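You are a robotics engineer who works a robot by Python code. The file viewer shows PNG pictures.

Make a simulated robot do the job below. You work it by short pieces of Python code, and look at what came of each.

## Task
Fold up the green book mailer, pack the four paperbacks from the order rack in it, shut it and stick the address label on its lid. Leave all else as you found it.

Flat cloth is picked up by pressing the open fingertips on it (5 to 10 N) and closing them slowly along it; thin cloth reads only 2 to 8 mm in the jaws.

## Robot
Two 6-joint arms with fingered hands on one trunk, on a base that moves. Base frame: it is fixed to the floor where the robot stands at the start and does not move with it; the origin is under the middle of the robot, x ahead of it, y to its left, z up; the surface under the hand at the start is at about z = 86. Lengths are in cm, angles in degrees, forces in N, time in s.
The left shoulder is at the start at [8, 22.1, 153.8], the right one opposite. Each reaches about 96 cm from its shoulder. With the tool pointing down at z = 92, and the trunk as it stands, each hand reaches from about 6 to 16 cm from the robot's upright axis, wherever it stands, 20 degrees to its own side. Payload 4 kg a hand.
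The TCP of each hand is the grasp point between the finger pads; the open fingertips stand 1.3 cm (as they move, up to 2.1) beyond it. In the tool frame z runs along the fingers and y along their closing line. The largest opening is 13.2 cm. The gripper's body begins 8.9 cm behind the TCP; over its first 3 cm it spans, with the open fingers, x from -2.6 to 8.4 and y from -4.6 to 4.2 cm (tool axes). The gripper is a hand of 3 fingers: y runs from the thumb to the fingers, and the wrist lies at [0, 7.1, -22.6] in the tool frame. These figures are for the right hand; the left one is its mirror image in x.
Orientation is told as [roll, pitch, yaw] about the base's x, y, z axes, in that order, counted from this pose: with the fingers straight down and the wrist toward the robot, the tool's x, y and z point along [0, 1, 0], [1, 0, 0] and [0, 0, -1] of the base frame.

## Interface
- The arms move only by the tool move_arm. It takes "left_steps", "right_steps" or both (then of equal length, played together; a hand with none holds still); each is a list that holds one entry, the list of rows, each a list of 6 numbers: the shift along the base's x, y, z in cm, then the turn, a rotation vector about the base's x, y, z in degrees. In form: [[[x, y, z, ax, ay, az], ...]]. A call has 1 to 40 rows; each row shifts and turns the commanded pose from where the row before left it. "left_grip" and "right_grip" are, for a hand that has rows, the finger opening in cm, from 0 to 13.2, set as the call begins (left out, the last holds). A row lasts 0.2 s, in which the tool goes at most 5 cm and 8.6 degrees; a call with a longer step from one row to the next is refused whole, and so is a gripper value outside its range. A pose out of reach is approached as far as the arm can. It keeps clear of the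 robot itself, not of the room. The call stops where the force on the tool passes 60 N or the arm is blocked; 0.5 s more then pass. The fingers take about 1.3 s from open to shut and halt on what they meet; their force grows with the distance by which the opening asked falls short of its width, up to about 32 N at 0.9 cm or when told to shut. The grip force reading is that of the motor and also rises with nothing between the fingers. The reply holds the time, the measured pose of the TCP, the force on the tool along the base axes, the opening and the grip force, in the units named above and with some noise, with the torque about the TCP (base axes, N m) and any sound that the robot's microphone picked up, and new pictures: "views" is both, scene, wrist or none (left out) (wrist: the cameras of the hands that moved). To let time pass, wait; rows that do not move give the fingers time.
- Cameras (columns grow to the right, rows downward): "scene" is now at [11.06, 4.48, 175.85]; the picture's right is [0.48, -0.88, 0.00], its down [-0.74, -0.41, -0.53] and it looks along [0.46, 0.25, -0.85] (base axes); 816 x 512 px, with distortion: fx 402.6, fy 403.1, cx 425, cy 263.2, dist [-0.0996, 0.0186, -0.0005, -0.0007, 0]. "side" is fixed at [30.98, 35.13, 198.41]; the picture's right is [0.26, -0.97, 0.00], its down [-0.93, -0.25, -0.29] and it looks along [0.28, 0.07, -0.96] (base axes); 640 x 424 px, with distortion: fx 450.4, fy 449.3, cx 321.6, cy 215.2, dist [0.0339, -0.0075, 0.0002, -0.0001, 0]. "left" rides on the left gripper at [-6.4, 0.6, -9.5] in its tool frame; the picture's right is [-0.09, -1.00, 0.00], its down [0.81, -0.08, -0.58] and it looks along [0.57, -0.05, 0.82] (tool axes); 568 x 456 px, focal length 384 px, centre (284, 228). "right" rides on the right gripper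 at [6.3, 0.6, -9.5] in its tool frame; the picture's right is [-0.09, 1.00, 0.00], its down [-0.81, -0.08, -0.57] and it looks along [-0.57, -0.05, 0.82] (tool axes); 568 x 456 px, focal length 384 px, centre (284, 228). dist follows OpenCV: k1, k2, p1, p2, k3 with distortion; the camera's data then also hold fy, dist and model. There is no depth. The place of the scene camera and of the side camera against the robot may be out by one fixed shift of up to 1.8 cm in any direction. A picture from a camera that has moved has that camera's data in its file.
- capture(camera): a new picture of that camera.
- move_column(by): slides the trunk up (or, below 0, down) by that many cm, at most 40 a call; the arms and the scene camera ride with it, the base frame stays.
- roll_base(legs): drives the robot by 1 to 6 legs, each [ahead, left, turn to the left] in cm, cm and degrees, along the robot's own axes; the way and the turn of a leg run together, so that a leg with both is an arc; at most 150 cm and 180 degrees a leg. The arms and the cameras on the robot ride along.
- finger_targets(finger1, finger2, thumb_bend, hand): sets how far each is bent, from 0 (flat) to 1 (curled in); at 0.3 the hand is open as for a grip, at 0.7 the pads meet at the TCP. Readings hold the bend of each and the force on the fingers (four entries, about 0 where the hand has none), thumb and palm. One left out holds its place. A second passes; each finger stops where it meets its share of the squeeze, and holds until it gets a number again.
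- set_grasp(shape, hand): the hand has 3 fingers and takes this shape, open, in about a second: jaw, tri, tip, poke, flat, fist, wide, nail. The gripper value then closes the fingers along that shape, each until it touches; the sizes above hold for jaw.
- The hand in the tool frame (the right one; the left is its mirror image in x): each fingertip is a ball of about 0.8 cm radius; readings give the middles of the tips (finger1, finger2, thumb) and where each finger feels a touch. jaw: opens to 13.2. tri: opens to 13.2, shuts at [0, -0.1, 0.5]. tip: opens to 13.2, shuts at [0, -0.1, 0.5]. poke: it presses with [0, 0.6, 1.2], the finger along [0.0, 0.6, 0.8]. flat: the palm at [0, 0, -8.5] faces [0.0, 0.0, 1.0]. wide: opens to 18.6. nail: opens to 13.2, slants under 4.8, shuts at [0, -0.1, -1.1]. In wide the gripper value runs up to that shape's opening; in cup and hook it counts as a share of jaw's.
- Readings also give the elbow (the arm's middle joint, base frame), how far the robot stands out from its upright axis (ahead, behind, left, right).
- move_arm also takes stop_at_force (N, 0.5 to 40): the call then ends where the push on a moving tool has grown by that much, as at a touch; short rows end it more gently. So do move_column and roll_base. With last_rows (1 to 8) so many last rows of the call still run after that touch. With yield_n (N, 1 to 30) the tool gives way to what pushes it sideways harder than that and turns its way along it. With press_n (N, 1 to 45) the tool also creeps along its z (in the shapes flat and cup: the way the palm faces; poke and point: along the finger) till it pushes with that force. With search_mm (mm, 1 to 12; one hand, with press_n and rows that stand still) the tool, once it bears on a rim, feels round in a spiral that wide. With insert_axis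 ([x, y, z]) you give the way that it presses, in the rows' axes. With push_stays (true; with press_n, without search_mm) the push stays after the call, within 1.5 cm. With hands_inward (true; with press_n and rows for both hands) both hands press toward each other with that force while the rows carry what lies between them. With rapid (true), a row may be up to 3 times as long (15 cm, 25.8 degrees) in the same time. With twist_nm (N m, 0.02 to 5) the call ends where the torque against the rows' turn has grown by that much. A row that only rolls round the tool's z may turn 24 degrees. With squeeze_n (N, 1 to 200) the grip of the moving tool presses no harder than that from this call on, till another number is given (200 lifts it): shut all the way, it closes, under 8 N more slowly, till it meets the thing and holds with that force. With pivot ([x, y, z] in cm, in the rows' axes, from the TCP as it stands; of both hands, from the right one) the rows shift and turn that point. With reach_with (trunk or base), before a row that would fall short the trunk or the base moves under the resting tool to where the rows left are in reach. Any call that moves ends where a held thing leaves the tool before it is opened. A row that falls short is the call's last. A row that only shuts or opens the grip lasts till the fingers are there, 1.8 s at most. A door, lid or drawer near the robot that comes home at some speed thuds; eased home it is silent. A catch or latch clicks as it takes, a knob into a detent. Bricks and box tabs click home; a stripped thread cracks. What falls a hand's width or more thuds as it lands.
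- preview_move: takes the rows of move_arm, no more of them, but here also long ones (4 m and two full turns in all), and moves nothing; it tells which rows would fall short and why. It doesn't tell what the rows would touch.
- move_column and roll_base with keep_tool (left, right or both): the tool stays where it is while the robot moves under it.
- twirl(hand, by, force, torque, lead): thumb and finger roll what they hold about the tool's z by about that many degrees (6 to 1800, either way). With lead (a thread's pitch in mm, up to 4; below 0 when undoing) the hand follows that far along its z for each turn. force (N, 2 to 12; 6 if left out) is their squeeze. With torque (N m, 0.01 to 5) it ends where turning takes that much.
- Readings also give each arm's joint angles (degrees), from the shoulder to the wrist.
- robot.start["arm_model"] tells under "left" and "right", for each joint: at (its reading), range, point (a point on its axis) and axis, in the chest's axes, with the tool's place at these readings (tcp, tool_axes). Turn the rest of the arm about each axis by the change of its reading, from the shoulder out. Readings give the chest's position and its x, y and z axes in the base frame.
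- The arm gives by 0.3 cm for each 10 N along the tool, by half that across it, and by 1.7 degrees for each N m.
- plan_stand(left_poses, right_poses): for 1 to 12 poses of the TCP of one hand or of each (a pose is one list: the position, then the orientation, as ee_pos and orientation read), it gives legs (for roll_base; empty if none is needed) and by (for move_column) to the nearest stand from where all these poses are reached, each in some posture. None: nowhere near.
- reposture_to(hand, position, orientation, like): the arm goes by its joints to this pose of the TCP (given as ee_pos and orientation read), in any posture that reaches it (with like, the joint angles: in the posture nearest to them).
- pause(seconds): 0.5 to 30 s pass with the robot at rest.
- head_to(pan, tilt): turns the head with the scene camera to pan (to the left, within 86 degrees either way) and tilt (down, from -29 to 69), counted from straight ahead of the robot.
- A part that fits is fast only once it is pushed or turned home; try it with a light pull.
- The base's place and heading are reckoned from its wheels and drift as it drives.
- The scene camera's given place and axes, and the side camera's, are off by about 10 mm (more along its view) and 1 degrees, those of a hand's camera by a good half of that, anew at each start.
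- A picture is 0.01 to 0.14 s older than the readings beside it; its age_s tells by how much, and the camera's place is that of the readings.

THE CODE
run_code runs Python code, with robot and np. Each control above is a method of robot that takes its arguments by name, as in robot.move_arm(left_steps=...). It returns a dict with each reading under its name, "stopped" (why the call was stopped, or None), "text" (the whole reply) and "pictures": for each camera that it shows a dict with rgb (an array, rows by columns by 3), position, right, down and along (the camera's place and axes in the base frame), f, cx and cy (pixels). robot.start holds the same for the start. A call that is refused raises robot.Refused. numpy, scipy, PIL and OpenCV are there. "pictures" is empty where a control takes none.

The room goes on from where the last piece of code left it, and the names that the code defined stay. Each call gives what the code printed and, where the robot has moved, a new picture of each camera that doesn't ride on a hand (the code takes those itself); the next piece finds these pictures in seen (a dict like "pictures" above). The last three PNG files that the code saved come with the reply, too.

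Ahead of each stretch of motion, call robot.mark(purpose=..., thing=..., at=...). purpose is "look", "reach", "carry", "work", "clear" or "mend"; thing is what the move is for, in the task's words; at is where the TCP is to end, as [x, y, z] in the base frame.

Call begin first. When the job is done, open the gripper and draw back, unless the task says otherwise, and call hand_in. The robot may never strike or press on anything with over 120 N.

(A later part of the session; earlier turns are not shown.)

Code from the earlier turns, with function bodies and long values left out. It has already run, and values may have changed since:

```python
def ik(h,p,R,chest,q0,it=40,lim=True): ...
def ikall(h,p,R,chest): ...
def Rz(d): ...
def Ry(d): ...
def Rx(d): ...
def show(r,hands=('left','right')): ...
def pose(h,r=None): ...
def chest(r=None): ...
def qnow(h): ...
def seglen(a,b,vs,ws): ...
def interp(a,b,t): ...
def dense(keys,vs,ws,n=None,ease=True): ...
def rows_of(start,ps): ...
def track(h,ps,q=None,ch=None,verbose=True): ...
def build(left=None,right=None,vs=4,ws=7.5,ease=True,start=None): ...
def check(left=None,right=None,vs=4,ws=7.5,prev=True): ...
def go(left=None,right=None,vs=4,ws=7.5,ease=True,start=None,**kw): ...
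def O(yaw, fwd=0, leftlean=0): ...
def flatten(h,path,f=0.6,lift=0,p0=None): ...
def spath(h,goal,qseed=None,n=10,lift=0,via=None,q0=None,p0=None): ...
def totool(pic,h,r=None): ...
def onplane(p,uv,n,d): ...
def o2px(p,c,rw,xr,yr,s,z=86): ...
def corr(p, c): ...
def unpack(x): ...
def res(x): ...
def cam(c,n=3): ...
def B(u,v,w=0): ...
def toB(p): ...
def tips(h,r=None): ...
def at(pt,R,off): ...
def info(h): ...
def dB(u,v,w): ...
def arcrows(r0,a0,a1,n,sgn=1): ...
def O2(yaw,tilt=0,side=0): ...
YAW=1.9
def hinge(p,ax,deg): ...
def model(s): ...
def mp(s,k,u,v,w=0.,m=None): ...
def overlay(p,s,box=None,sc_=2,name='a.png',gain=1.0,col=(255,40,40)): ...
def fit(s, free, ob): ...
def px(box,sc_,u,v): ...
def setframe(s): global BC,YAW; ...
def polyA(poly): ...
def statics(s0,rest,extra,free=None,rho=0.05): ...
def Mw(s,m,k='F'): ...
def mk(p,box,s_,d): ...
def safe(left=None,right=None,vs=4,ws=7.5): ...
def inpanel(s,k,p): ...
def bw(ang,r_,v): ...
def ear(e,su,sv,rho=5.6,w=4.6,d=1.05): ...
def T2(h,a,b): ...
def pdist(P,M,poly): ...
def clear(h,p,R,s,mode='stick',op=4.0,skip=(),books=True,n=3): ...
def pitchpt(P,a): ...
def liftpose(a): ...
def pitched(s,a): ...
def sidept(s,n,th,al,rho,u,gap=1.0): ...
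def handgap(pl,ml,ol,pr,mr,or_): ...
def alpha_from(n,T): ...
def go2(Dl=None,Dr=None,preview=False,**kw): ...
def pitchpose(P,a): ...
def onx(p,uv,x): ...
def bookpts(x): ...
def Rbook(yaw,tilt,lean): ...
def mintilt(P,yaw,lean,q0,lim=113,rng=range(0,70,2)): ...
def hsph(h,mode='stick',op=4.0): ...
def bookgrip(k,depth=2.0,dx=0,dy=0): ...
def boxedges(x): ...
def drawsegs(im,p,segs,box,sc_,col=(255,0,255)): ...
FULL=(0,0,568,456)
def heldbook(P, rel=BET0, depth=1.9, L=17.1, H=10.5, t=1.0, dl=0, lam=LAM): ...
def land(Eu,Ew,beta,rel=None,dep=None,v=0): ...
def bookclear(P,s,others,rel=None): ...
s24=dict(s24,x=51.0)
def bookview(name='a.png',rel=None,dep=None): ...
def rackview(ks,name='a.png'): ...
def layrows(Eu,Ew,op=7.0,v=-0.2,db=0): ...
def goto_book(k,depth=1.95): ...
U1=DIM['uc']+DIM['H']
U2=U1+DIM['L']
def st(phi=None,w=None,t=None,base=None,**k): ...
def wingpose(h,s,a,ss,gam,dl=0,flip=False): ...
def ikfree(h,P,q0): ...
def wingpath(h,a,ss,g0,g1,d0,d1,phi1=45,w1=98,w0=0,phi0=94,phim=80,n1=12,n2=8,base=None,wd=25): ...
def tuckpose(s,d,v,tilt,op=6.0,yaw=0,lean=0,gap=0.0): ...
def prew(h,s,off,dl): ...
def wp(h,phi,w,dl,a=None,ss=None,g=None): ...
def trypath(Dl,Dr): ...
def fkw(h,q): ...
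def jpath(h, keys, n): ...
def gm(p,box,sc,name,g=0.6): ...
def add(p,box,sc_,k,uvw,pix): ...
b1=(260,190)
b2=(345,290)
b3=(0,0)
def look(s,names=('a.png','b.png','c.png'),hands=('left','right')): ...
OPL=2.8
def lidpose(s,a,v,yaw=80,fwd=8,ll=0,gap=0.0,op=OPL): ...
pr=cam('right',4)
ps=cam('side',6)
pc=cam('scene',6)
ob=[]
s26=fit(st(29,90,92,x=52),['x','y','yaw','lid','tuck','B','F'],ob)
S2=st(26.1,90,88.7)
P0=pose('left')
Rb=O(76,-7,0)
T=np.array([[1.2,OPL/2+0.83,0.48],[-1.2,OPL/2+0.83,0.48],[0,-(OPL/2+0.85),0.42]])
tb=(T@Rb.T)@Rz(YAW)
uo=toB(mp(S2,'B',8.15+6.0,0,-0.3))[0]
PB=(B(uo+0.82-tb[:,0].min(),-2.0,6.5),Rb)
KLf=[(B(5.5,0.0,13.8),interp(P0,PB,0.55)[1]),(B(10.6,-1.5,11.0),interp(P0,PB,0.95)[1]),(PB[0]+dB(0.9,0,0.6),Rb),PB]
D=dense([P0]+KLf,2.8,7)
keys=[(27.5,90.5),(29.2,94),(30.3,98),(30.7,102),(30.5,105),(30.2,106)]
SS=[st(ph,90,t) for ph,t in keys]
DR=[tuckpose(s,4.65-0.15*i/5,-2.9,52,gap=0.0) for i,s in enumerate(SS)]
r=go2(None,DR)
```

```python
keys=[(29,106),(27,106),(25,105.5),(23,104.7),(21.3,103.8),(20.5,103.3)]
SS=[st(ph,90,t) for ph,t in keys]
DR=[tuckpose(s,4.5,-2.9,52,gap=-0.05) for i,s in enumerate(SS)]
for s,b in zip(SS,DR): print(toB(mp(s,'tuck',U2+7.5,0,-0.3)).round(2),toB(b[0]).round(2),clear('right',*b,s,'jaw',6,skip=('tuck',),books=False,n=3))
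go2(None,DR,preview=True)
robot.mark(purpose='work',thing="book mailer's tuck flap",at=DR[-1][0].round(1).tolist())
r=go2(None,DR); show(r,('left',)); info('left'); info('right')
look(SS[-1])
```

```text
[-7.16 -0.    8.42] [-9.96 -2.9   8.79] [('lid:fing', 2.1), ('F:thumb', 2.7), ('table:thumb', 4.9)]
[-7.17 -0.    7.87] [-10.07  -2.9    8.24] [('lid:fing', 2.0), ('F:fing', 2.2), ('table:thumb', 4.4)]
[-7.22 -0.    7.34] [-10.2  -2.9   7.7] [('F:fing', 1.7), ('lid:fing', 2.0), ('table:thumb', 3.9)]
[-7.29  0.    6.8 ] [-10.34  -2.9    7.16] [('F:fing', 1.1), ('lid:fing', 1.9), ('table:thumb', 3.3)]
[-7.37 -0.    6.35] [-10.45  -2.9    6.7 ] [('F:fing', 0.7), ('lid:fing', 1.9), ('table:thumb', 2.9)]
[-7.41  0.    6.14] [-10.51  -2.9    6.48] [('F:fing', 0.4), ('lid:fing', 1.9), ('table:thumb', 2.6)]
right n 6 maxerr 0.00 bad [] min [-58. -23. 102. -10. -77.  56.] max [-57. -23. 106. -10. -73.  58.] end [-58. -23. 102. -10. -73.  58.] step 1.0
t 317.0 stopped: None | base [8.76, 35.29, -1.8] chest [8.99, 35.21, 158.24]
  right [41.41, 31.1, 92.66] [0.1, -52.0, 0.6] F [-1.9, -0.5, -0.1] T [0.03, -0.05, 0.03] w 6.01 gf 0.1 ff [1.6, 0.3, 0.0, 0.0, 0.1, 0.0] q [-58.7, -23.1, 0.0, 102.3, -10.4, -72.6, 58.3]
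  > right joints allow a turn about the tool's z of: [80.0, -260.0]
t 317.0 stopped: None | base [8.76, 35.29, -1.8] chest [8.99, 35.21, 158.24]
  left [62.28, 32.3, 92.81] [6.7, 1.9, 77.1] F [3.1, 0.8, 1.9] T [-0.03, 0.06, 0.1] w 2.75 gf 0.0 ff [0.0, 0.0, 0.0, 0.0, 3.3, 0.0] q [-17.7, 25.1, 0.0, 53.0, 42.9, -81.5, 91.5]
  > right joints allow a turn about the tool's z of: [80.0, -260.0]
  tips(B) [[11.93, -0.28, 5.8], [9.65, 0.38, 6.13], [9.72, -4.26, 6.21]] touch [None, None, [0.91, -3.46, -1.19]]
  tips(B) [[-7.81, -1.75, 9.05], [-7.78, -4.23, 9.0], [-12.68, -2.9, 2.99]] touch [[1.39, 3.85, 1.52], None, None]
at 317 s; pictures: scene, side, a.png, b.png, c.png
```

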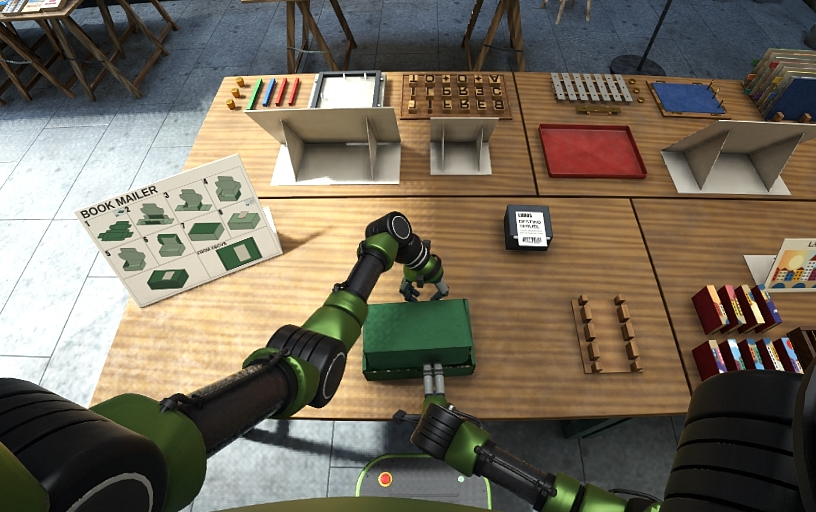

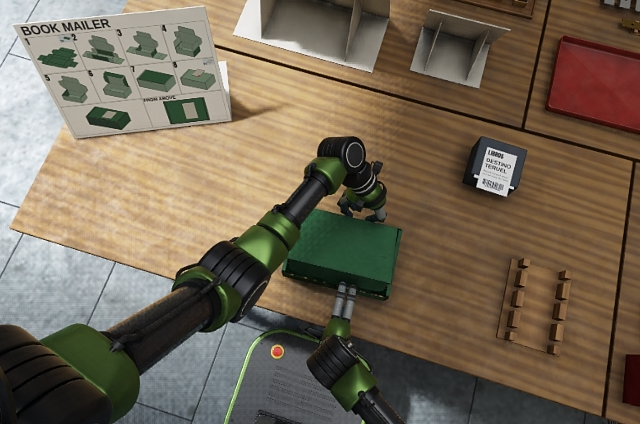

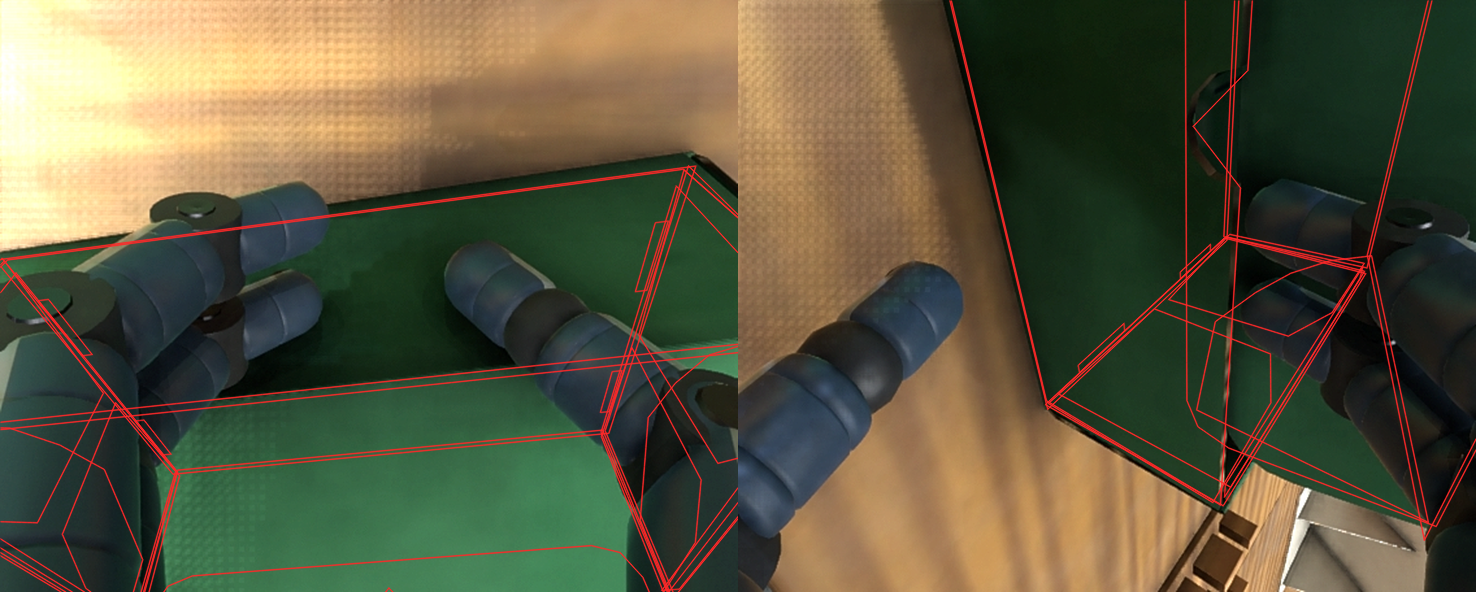

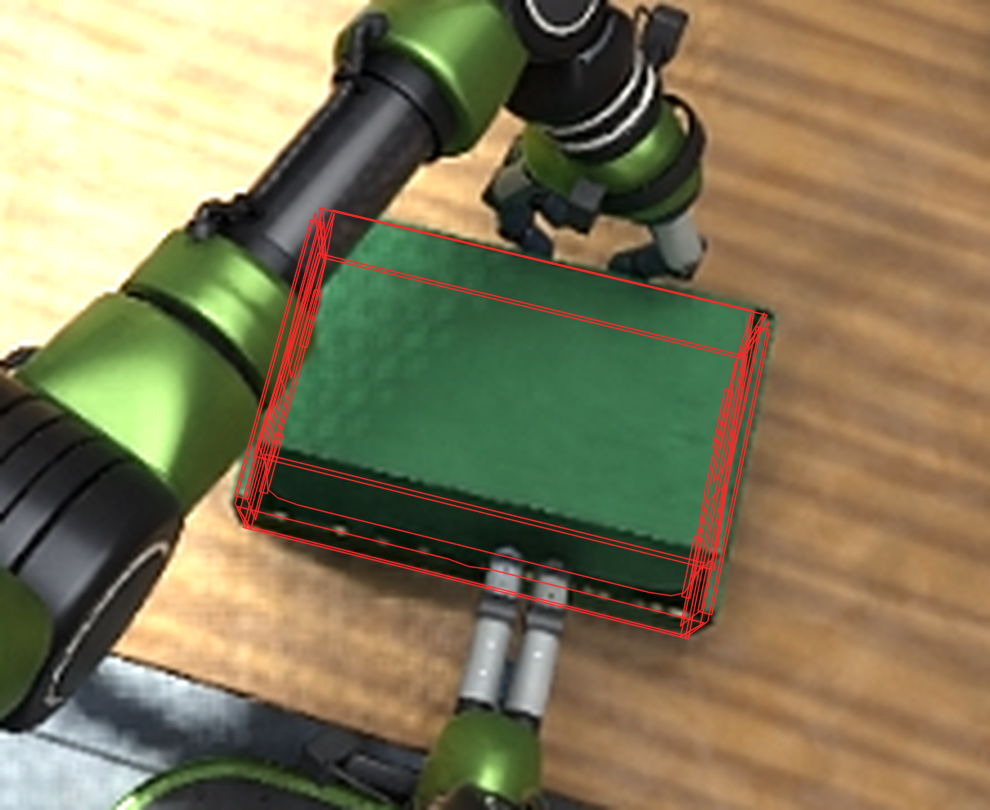

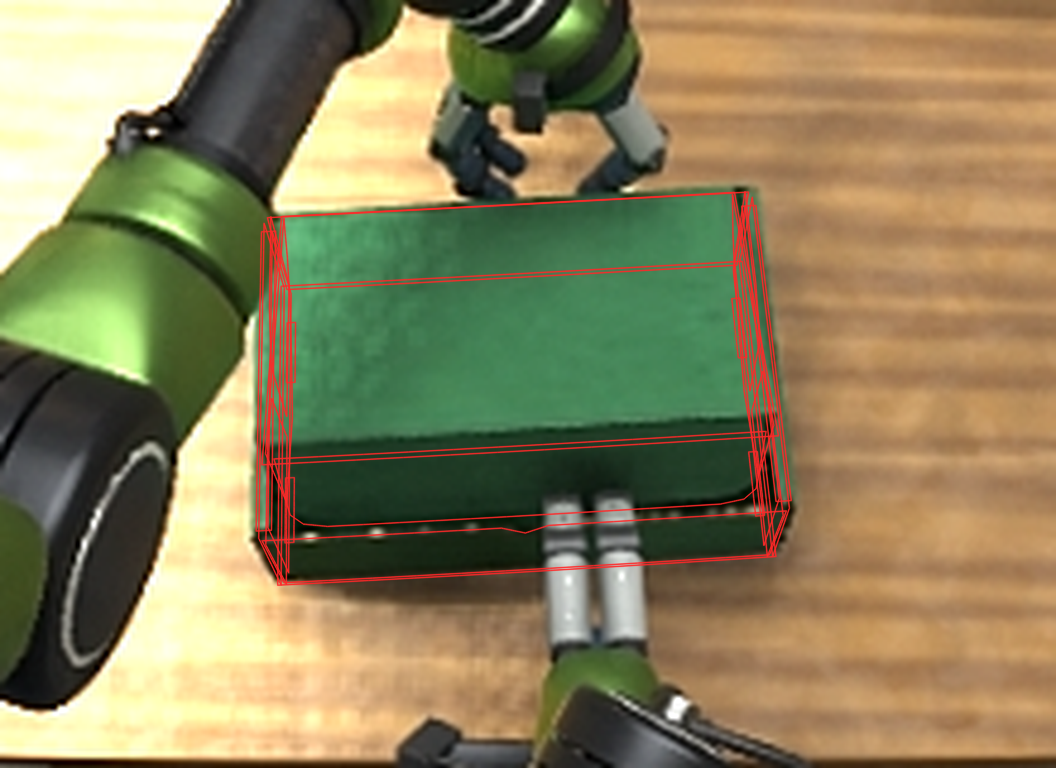

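```python
S3=st(24.5,90,104)
P0=pose('left'); PRh=pose('right')
YL,FL=78,4
PLt=lidpose(S3,12.0,0.5,yaw=YL,fwd=FL,gap=0.5)
KLf=[(P0[0]+dB(0.7,0,1.2),P0[1]),(B(9.8,-1.6,11.0),interp(P0,PLt,0.2)[1]),(B(3.5,-0.5,14.3),interp(P0,PLt,0.7)[1]),(PLt[0]+dB(0.8,0,0.7),PLt[1]),PLt]
D=dense([P0]+KLf,2.8,7)
SS=[st(ph,90,104) for ph in (23.5,21.5,19.5,18)]
D2=[lidpose(s,12.1,0.5,yaw=YL,fwd=FL) for s in SS]
for P in D: print(toB(P[0]).round(1),clear('left',*P,S3,'jaw',OPL,books=False,n=2),handgap(P,'jaw',OPL,PRh,'jaw',6.0))
print(handgap(D2[-1],'jaw',OPL,PRh,'jaw',6.0))
go2(D+D2,None,preview=True)
robot.mark(purpose='work',thing="book mailer's lid",at=D2[-1][0].round(1).tolist())
r=go2(D+D2,None); show(r,('right',)); info('left'); info('right')
look(SS[-1])
```

```text
[11.  -2.1  7.6] [('B:fing', 0.7), ('lid:thumb', 0.8)] (16.3, 'thumb', 'fing')
[10.2 -1.8  9.9] [('lid:fing', 0.8), ('B:fing', 0.9)] (15.6, 'thumb', 'fing')
[ 8.6 -1.4 11.6] [('lid:fing', 1.7), ('B:thumb', 2.4)] (14.4, 'thumb', 'fing')
[ 6.4 -1.  12.8] [('lid:fing', 1.8), ('B:fing', 3.4)] (12.4, 'thumb', 'fing')
[ 4.2 -0.6 13.9] [('lid:fing', 1.9), ('B:fing', 5.2)] (10.7, 'thumb', 'fing')
[ 1.9 -0.1 14.8] [('lid:fing', 1.7), ('tuck:thumb', 6.0)] (8.7, 'thumb', 'fing')
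[-0.4  0.5 15.6] [('lid:fing', 1.5), ('tuck:fing', 3.8)] (6.8, 'thumb', 'fing')
[-1.4  0.5 15. ] [('lid:fing', 0.5), ('tuck:fing', 2.8)] (5.6, 'thumb', 'fing')
(4.2, 'thumb', 'fing')
left n 12 maxerr 0.02 bad [] min [-23.  -4.  53.  37. -90.  92.] max [-17.  26. 105.  43. -83. 106.] end [-23.  -4. 103.  37. -85. 104.] step 11.0
t 319.9 stopped: None | base [8.76, 35.29, -1.8] chest [8.98, 35.25, 158.33]
  left [49.25, 34.71, 99.6] [-3.8, -0.7, 78.7] F [2.1, 0.1, 3.0] T [0.06, 0.01, -0.05] w 2.79 gf 0.0 ff [0.0, 3.0, 0.0, 0.0, 0.1, 0.0] q [-24.0, -4.7, 0.0, 104.0, 36.8, -85.1, 104.9]
  > left joints allow a turn about the tool's z of: [50.0, -60.0]
t 319.9 stopped: None | base [8.76, 35.29, -1.8] chest [8.98, 35.25, 158.33]
  right [41.39, 31.11, 92.62] [-0.1, -51.8, 0.7] F [-1.9, 0.5, -0.7] T [-0.01, 0.0, 0.05] w 5.95 gf 0.1 ff [2.0, 0.4, 0.0, 0.0, 0.0, 0.0] q [-58.4, -23.0, 0.0, 102.2, -10.2, -72.7, 58.0]
  > left joints allow a turn about the tool's z of: [50.0, -60.0]
  tips(B) [[-1.02, 2.38, 12.91], [-3.33, 2.97, 12.8], [-3.14, -1.68, 12.89]] touch [None, [1.58, 2.07, 1.5], None]
  tips(B) [[-7.87, -1.78, 8.88], [-7.89, -4.11, 8.87], [-12.71, -2.9, 2.95]] touch [[1.33, 3.82, 1.47], [-0.7, 3.8, 1.38], None]
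at 320 s; pictures: scene, side, a.png, b.png, c.png
```

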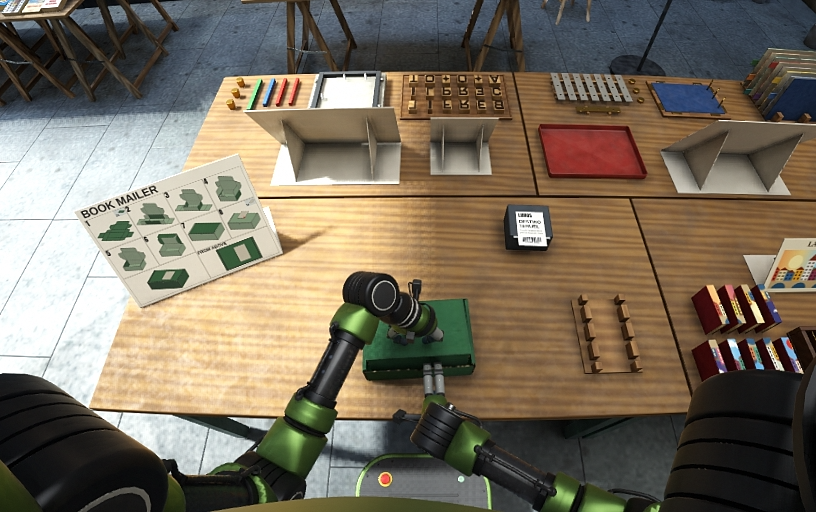

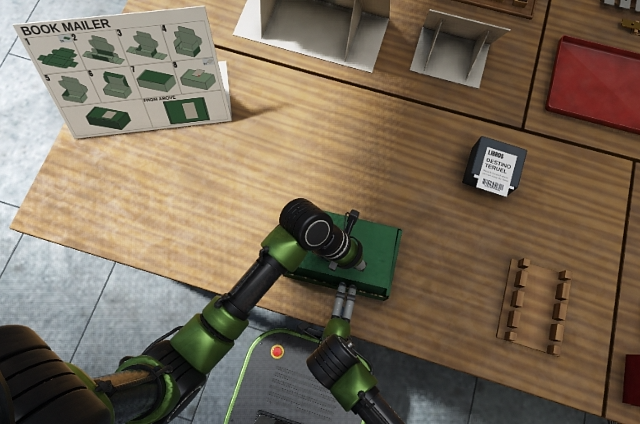

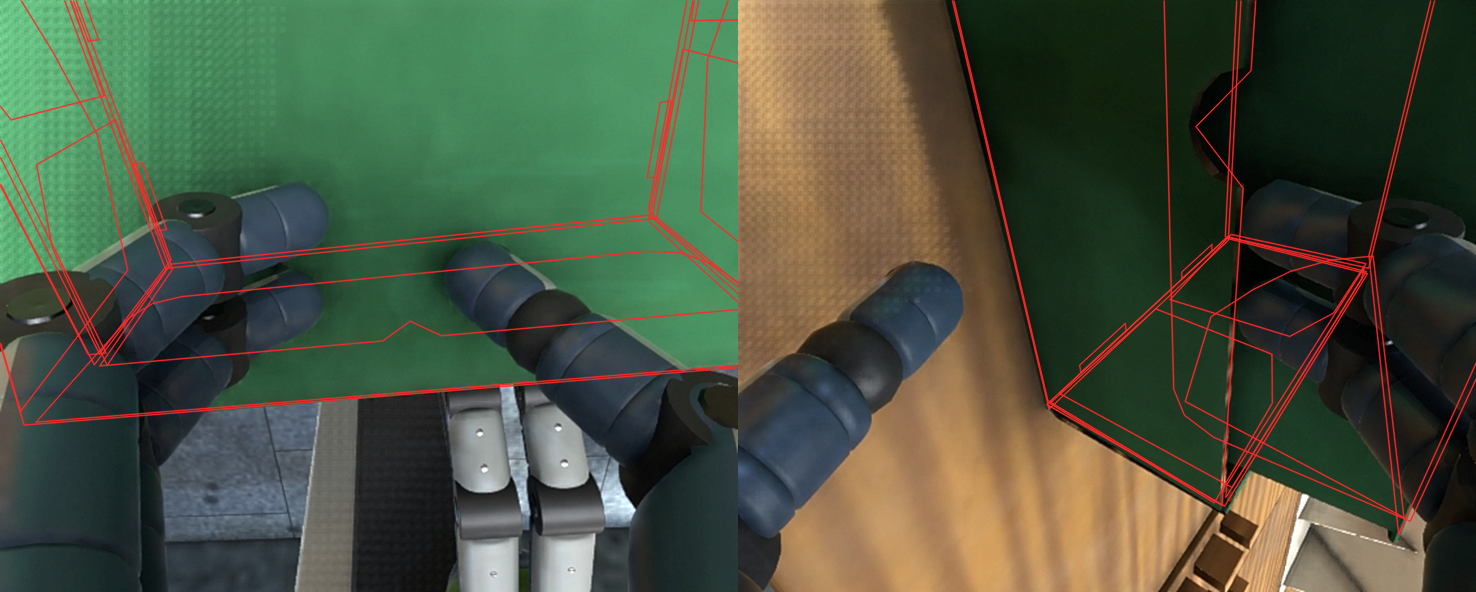

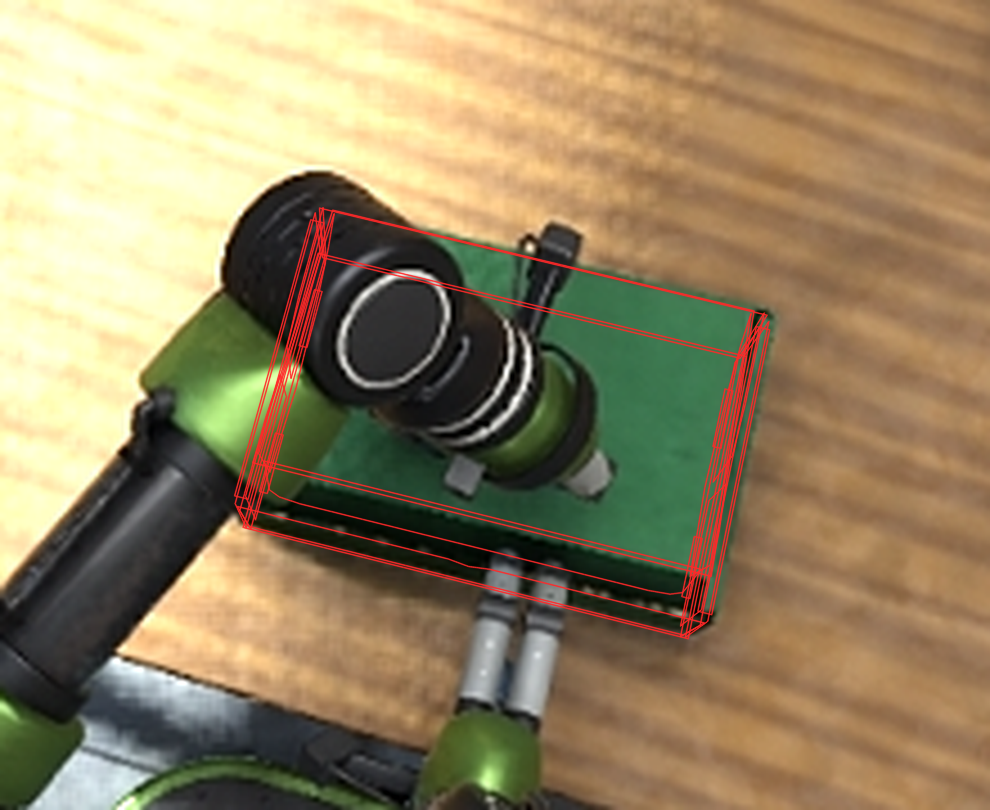

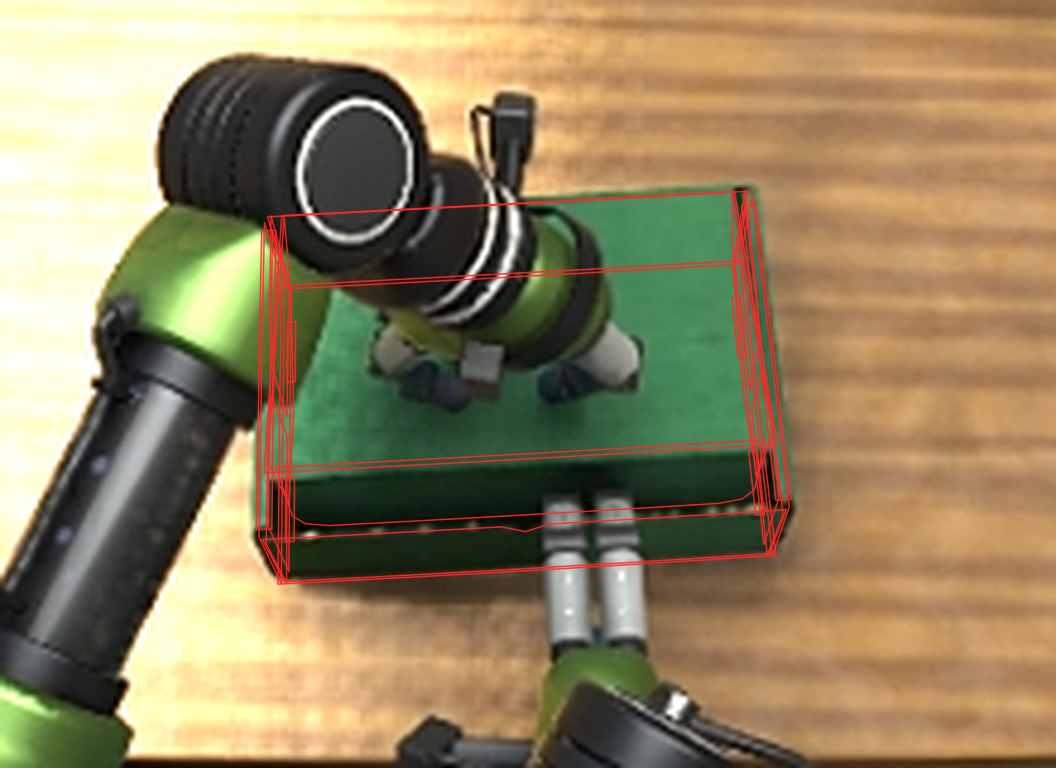

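```python
P0=pose('left'); PRh=pose('right')
phs=(16.8,15,12,9,6,3.5,1.5,0.5)
SS=[st(ph,90,95) for ph in phs]
DL=[lidpose(s,12.15+0.012*(18-ph),0.5,yaw=YL,fwd=np.interp(ph,[0.5,17],[0,FL])) for s,ph in zip(SS,phs)]
PRb=(PRh[0]+dB(-3.0,-5.0,2.5),Rbook(YAW,54,0))
DR=dense([PRh,(PRh[0]+dB(-1.8,-0.3,0.4),PRh[1]),PRb],1.2,5,n=7)
for i,a in enumerate(DL): print(toB(a[0]).round(2),handgap(a,'jaw',OPL,DR[min(i,6)],'jaw',6.0),clear('right',*DR[min(i,6)],SS[i],'jaw',6,books=False,n=1))
go2(DL,DR,preview=True)
robot.mark(purpose='work',thing="book mailer's lid",at=DL[-1][0].round(1).tolist())
r=go2(DL,DR); info('left')
look(st(0.5,90,88))
```

```text
[-2.59  0.5  13.08] (4.5, 'thumb', 'fing') [('tuck:fing', 0.1)]
[-2.77  0.5  12.72] (5.2, 'thumb', 'fing') [('F:fing', 0.9)]
[-3.05  0.5  12.09] (5.0, 'thumb', 'fing') [('F:fing', 1.5)]
[-3.29  0.5  11.44] (4.8, 'thumb', 'fing') [('tuck:fing', 2.1)]
[-3.49  0.5  10.78] (4.7, 'thumb', 'fing') [('tuck:fing', 2.5)]
[-3.63  0.5  10.22] (5.1, 'thumb', 'fing') [('F:fing', 3.3)]
[-3.73  0.5   9.76] (5.3, 'thumb', 'fing') [('F:fing', 3.6)]
[-3.77  0.5   9.53] (5.2, 'thumb', 'fing') [('F:fing', 3.6)]
left n 8 maxerr 0.01 bad [] min [-23.  -5.  96.  37. -85. 103.] max [-23.  -4. 103.  39. -83. 104.] end [-23.  -4.  96.  39. -83. 103.] step 1.0
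right n 8 maxerr 0.02 bad [] min [-62. -33. 102. -12. -74.  59.] max [-59. -23. 111. -10. -71.  61.] end [-59. -33. 111. -12. -71.  59.] step 2.0
t 322.6 stopped: None | base [8.76, 35.29, -1.8] chest [8.98, 35.22, 158.33]
  left [48.17, 34.57, 95.73] [-0.1, -0.2, 78.9] F [0.9, 0.3, 2.1] T [-0.03, 0.0, 0.05] w 2.71 gf 0.0 ff [0.0, 0.0, 0.1, 0.0, 2.0, 0.0] q [-23.8, -4.2, 0.0, 97.1, 38.6, -82.6, 103.3]
  right [38.55, 26.22, 95.08] [0.1, -54.2, 0.7] F [-0.8, -0.7, 0.0] T [0.06, -0.01, 0.0] w 6.05 gf 0.1 ff [0.0, 0.1, 0.0, 0.1, 0.0, 0.0] q [-59.3, -32.9, 0.0, 111.3, -12.4, -70.8, 59.6]
  > left joints allow a turn about the tool's z of: [50.0, -60.0]
  > right joints allow a turn about the tool's z of: [80.0, -260.0]
  tips(B) [[-2.13, 2.26, 8.94], [-4.45, 2.84, 8.99], [-4.24, -1.8, 9.04]] touch [None, None, [-0.2, -2.48, 1.45]]
at 323 s; pictures: scene, side, a.png, b.png, c.png
```

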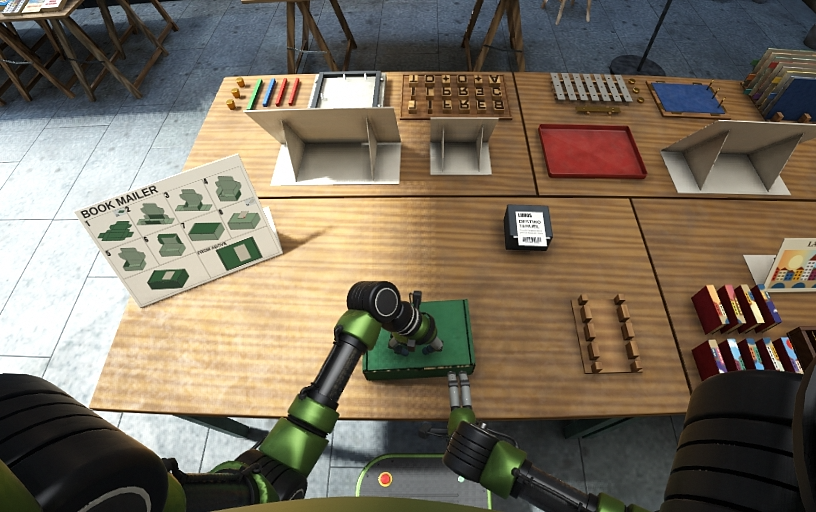

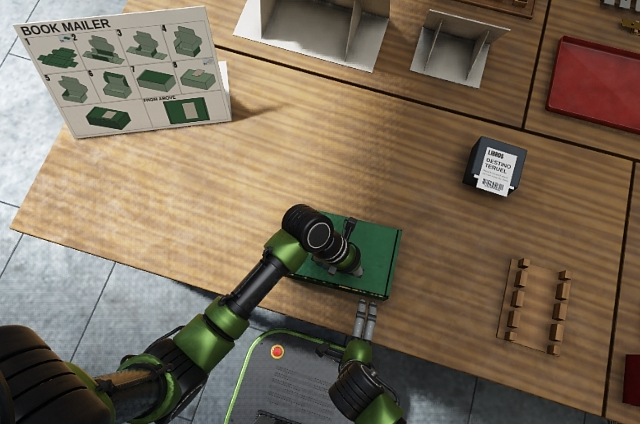

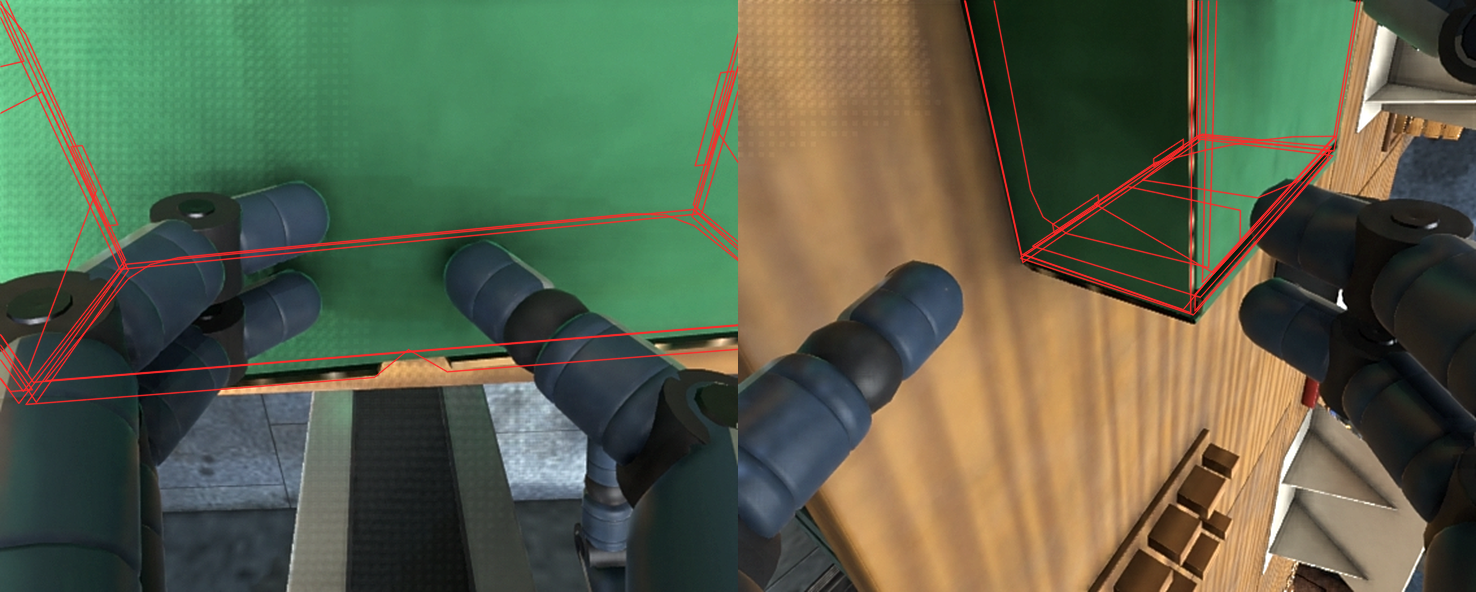

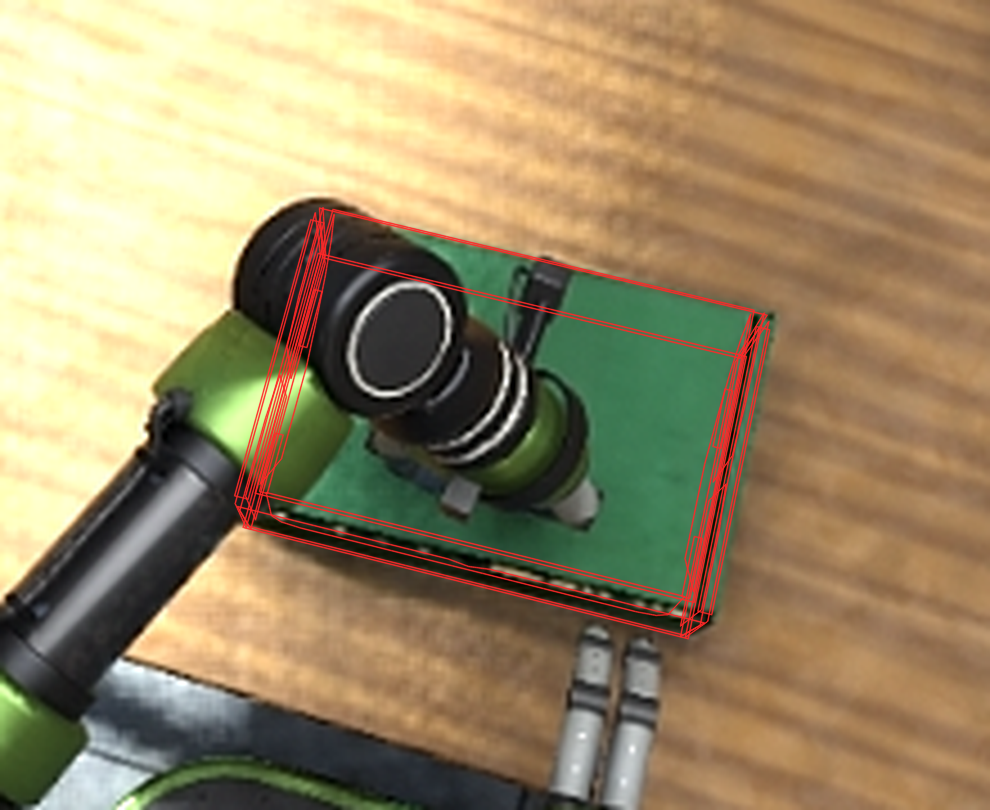

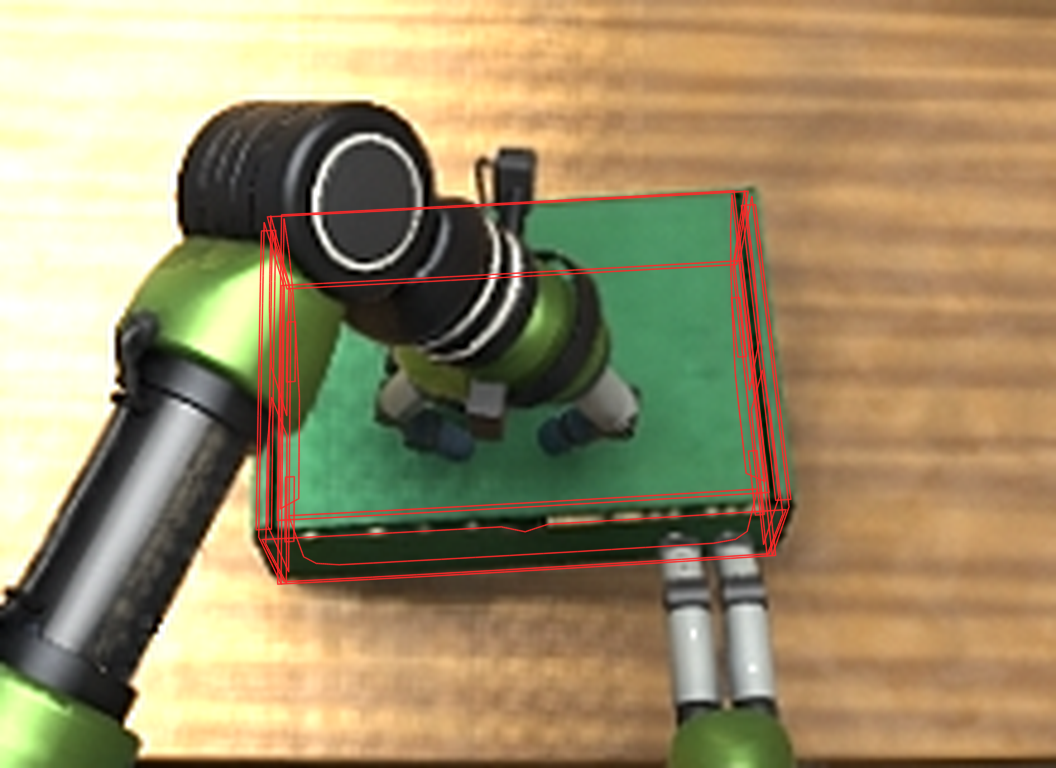

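```python
robot.mark(purpose='work',thing="book mailer's lid",at=(pose('left')[0]+[0,0,-0.5]).round(1).tolist())
r=robot.move_arm(left_steps=[[[0,0,-0.2,0,0,0]]*5],stop_at_force=6); show(r,('left',)); info('left')
pr=cam('right',4); gm(pr,FULL,2,'a.png',0.6)
```

```text
t 324.0 stopped: stopped in row 5 (left hand): the force on the tool changed by as much as was asked; the commanded pose now lies on the row's line, as far along as the tool got | base [8.76, 35.29, -1.8] chest [8.97, 35.22, 158.33]
  left [48.08, 34.66, 95.46] [-0.1, -0.2, 78.9] F [0.0, -1.4, 2.2] T [-0.01, -0.05, -0.03] w 2.78 gf 0.0 ff [1.6, 0.0, 0.1, 0.0, 0.8, 0.1] q [-23.8, -4.2, 0.0, 96.6, 38.5, -82.2, 103.0]
  > left joints allow a turn about the tool's z of: [50.0, -60.0]
  > stopped in row 5 (left hand): the force on the tool changed by as much as was asked; the commanded pose now lies on the row's line, as far along as the tool got
  tips(B) [[-2.3, 2.28, 8.7], [-4.54, 2.94, 8.72], [-4.33, -1.71, 8.77]] touch [[-1.66, 2.1, 1.4], None, [-0.54, -2.43, 1.55]]
at 324 s; pictures: scene, side, a.png
```

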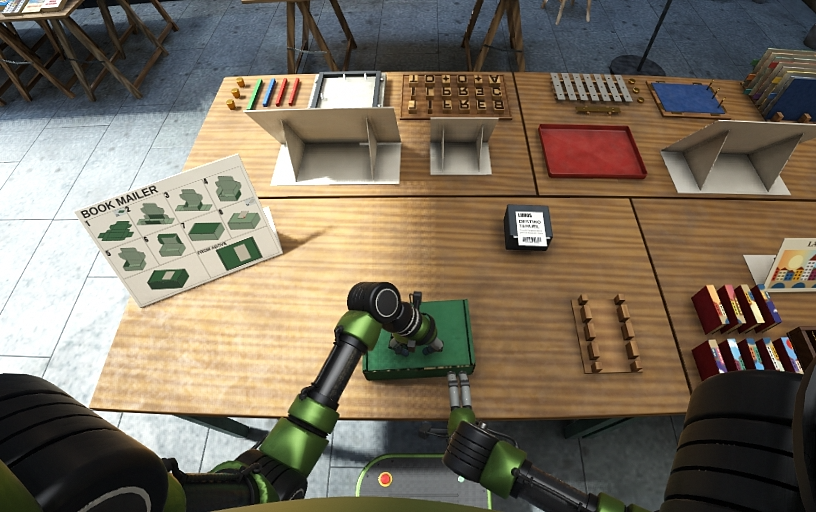

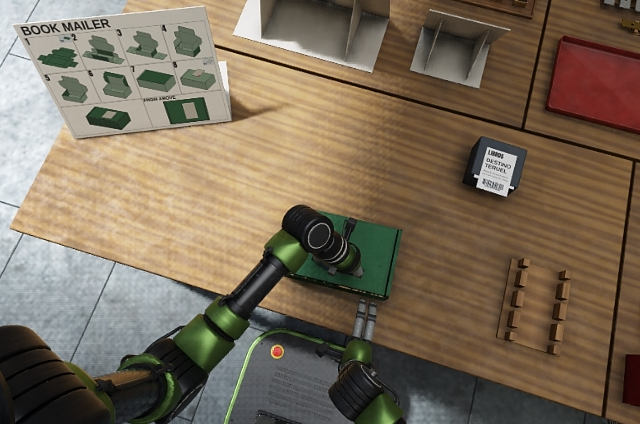

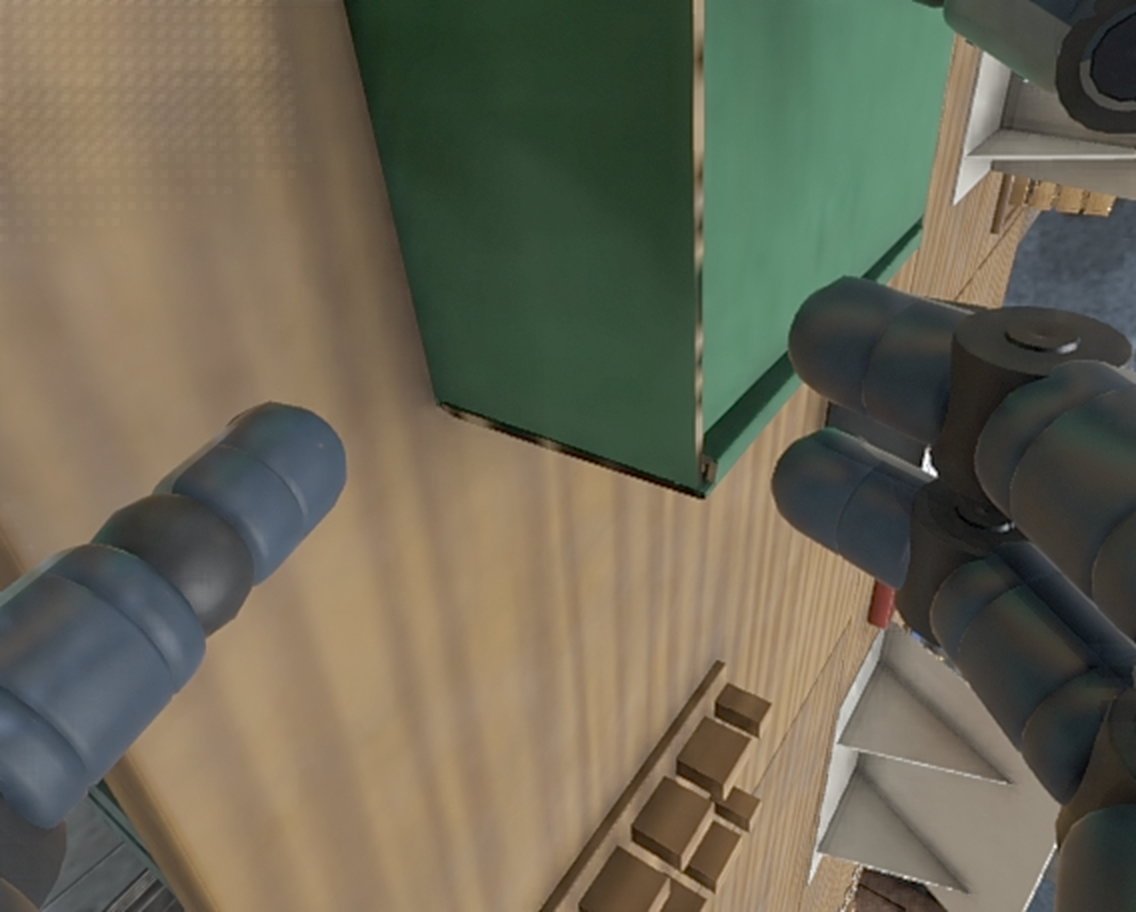

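```python
P0=pose('left')
PLw=(B(3.0,15.0,15.0),O(80,4,0))
KLf=[(P0[0]+dB(0.2,0.5,2.2),P0[1]),PLw]
safe(left=KLf,vs=3)
robot.mark(purpose='clear',thing="book mailer's lid",at=PLw[0].round(1).tolist())
r=go(left=KLf,vs=3)
pr=cam('right',4); gm(pr,FULL,1.7,'a.png',0.6)
ps=cam('side',6); pc=cam('scene',6)
gm(ps,(260,190,420,320),7,'b.png'); gm(pc,(345,290,490,400),8,'c.png')
```

```text
left n 8 maxerr 0.02 bad [] min [ -23.   -5.   98.   39. -101.   89.] max [  1.  -2. 103.  40. -84. 103.] end [   1.   -2.  103.   40. -101.   89.] step 4.0
t 326.9 stopped: None | base [8.76, 35.29, -1.8] chest [9.01, 35.25, 158.33]
  left [54.64, 49.13, 101.39] [-3.7, -0.7, 80.9] F [-0.1, -0.3, 0.4] T [-0.01, 0.04, 0.01] w 2.65 gf 0.1 ff [0.0, 0.0, 0.0, 0.1, 0.1, 0.1] q [0.9, -2.3, 0.0, 104.3, 40.3, -101.2, 89.3]
  > left joints allow a turn about the tool's z of: [20.0, -80.0]
at 327 s; pictures: scene, side, a.png, b.png, c.png
```

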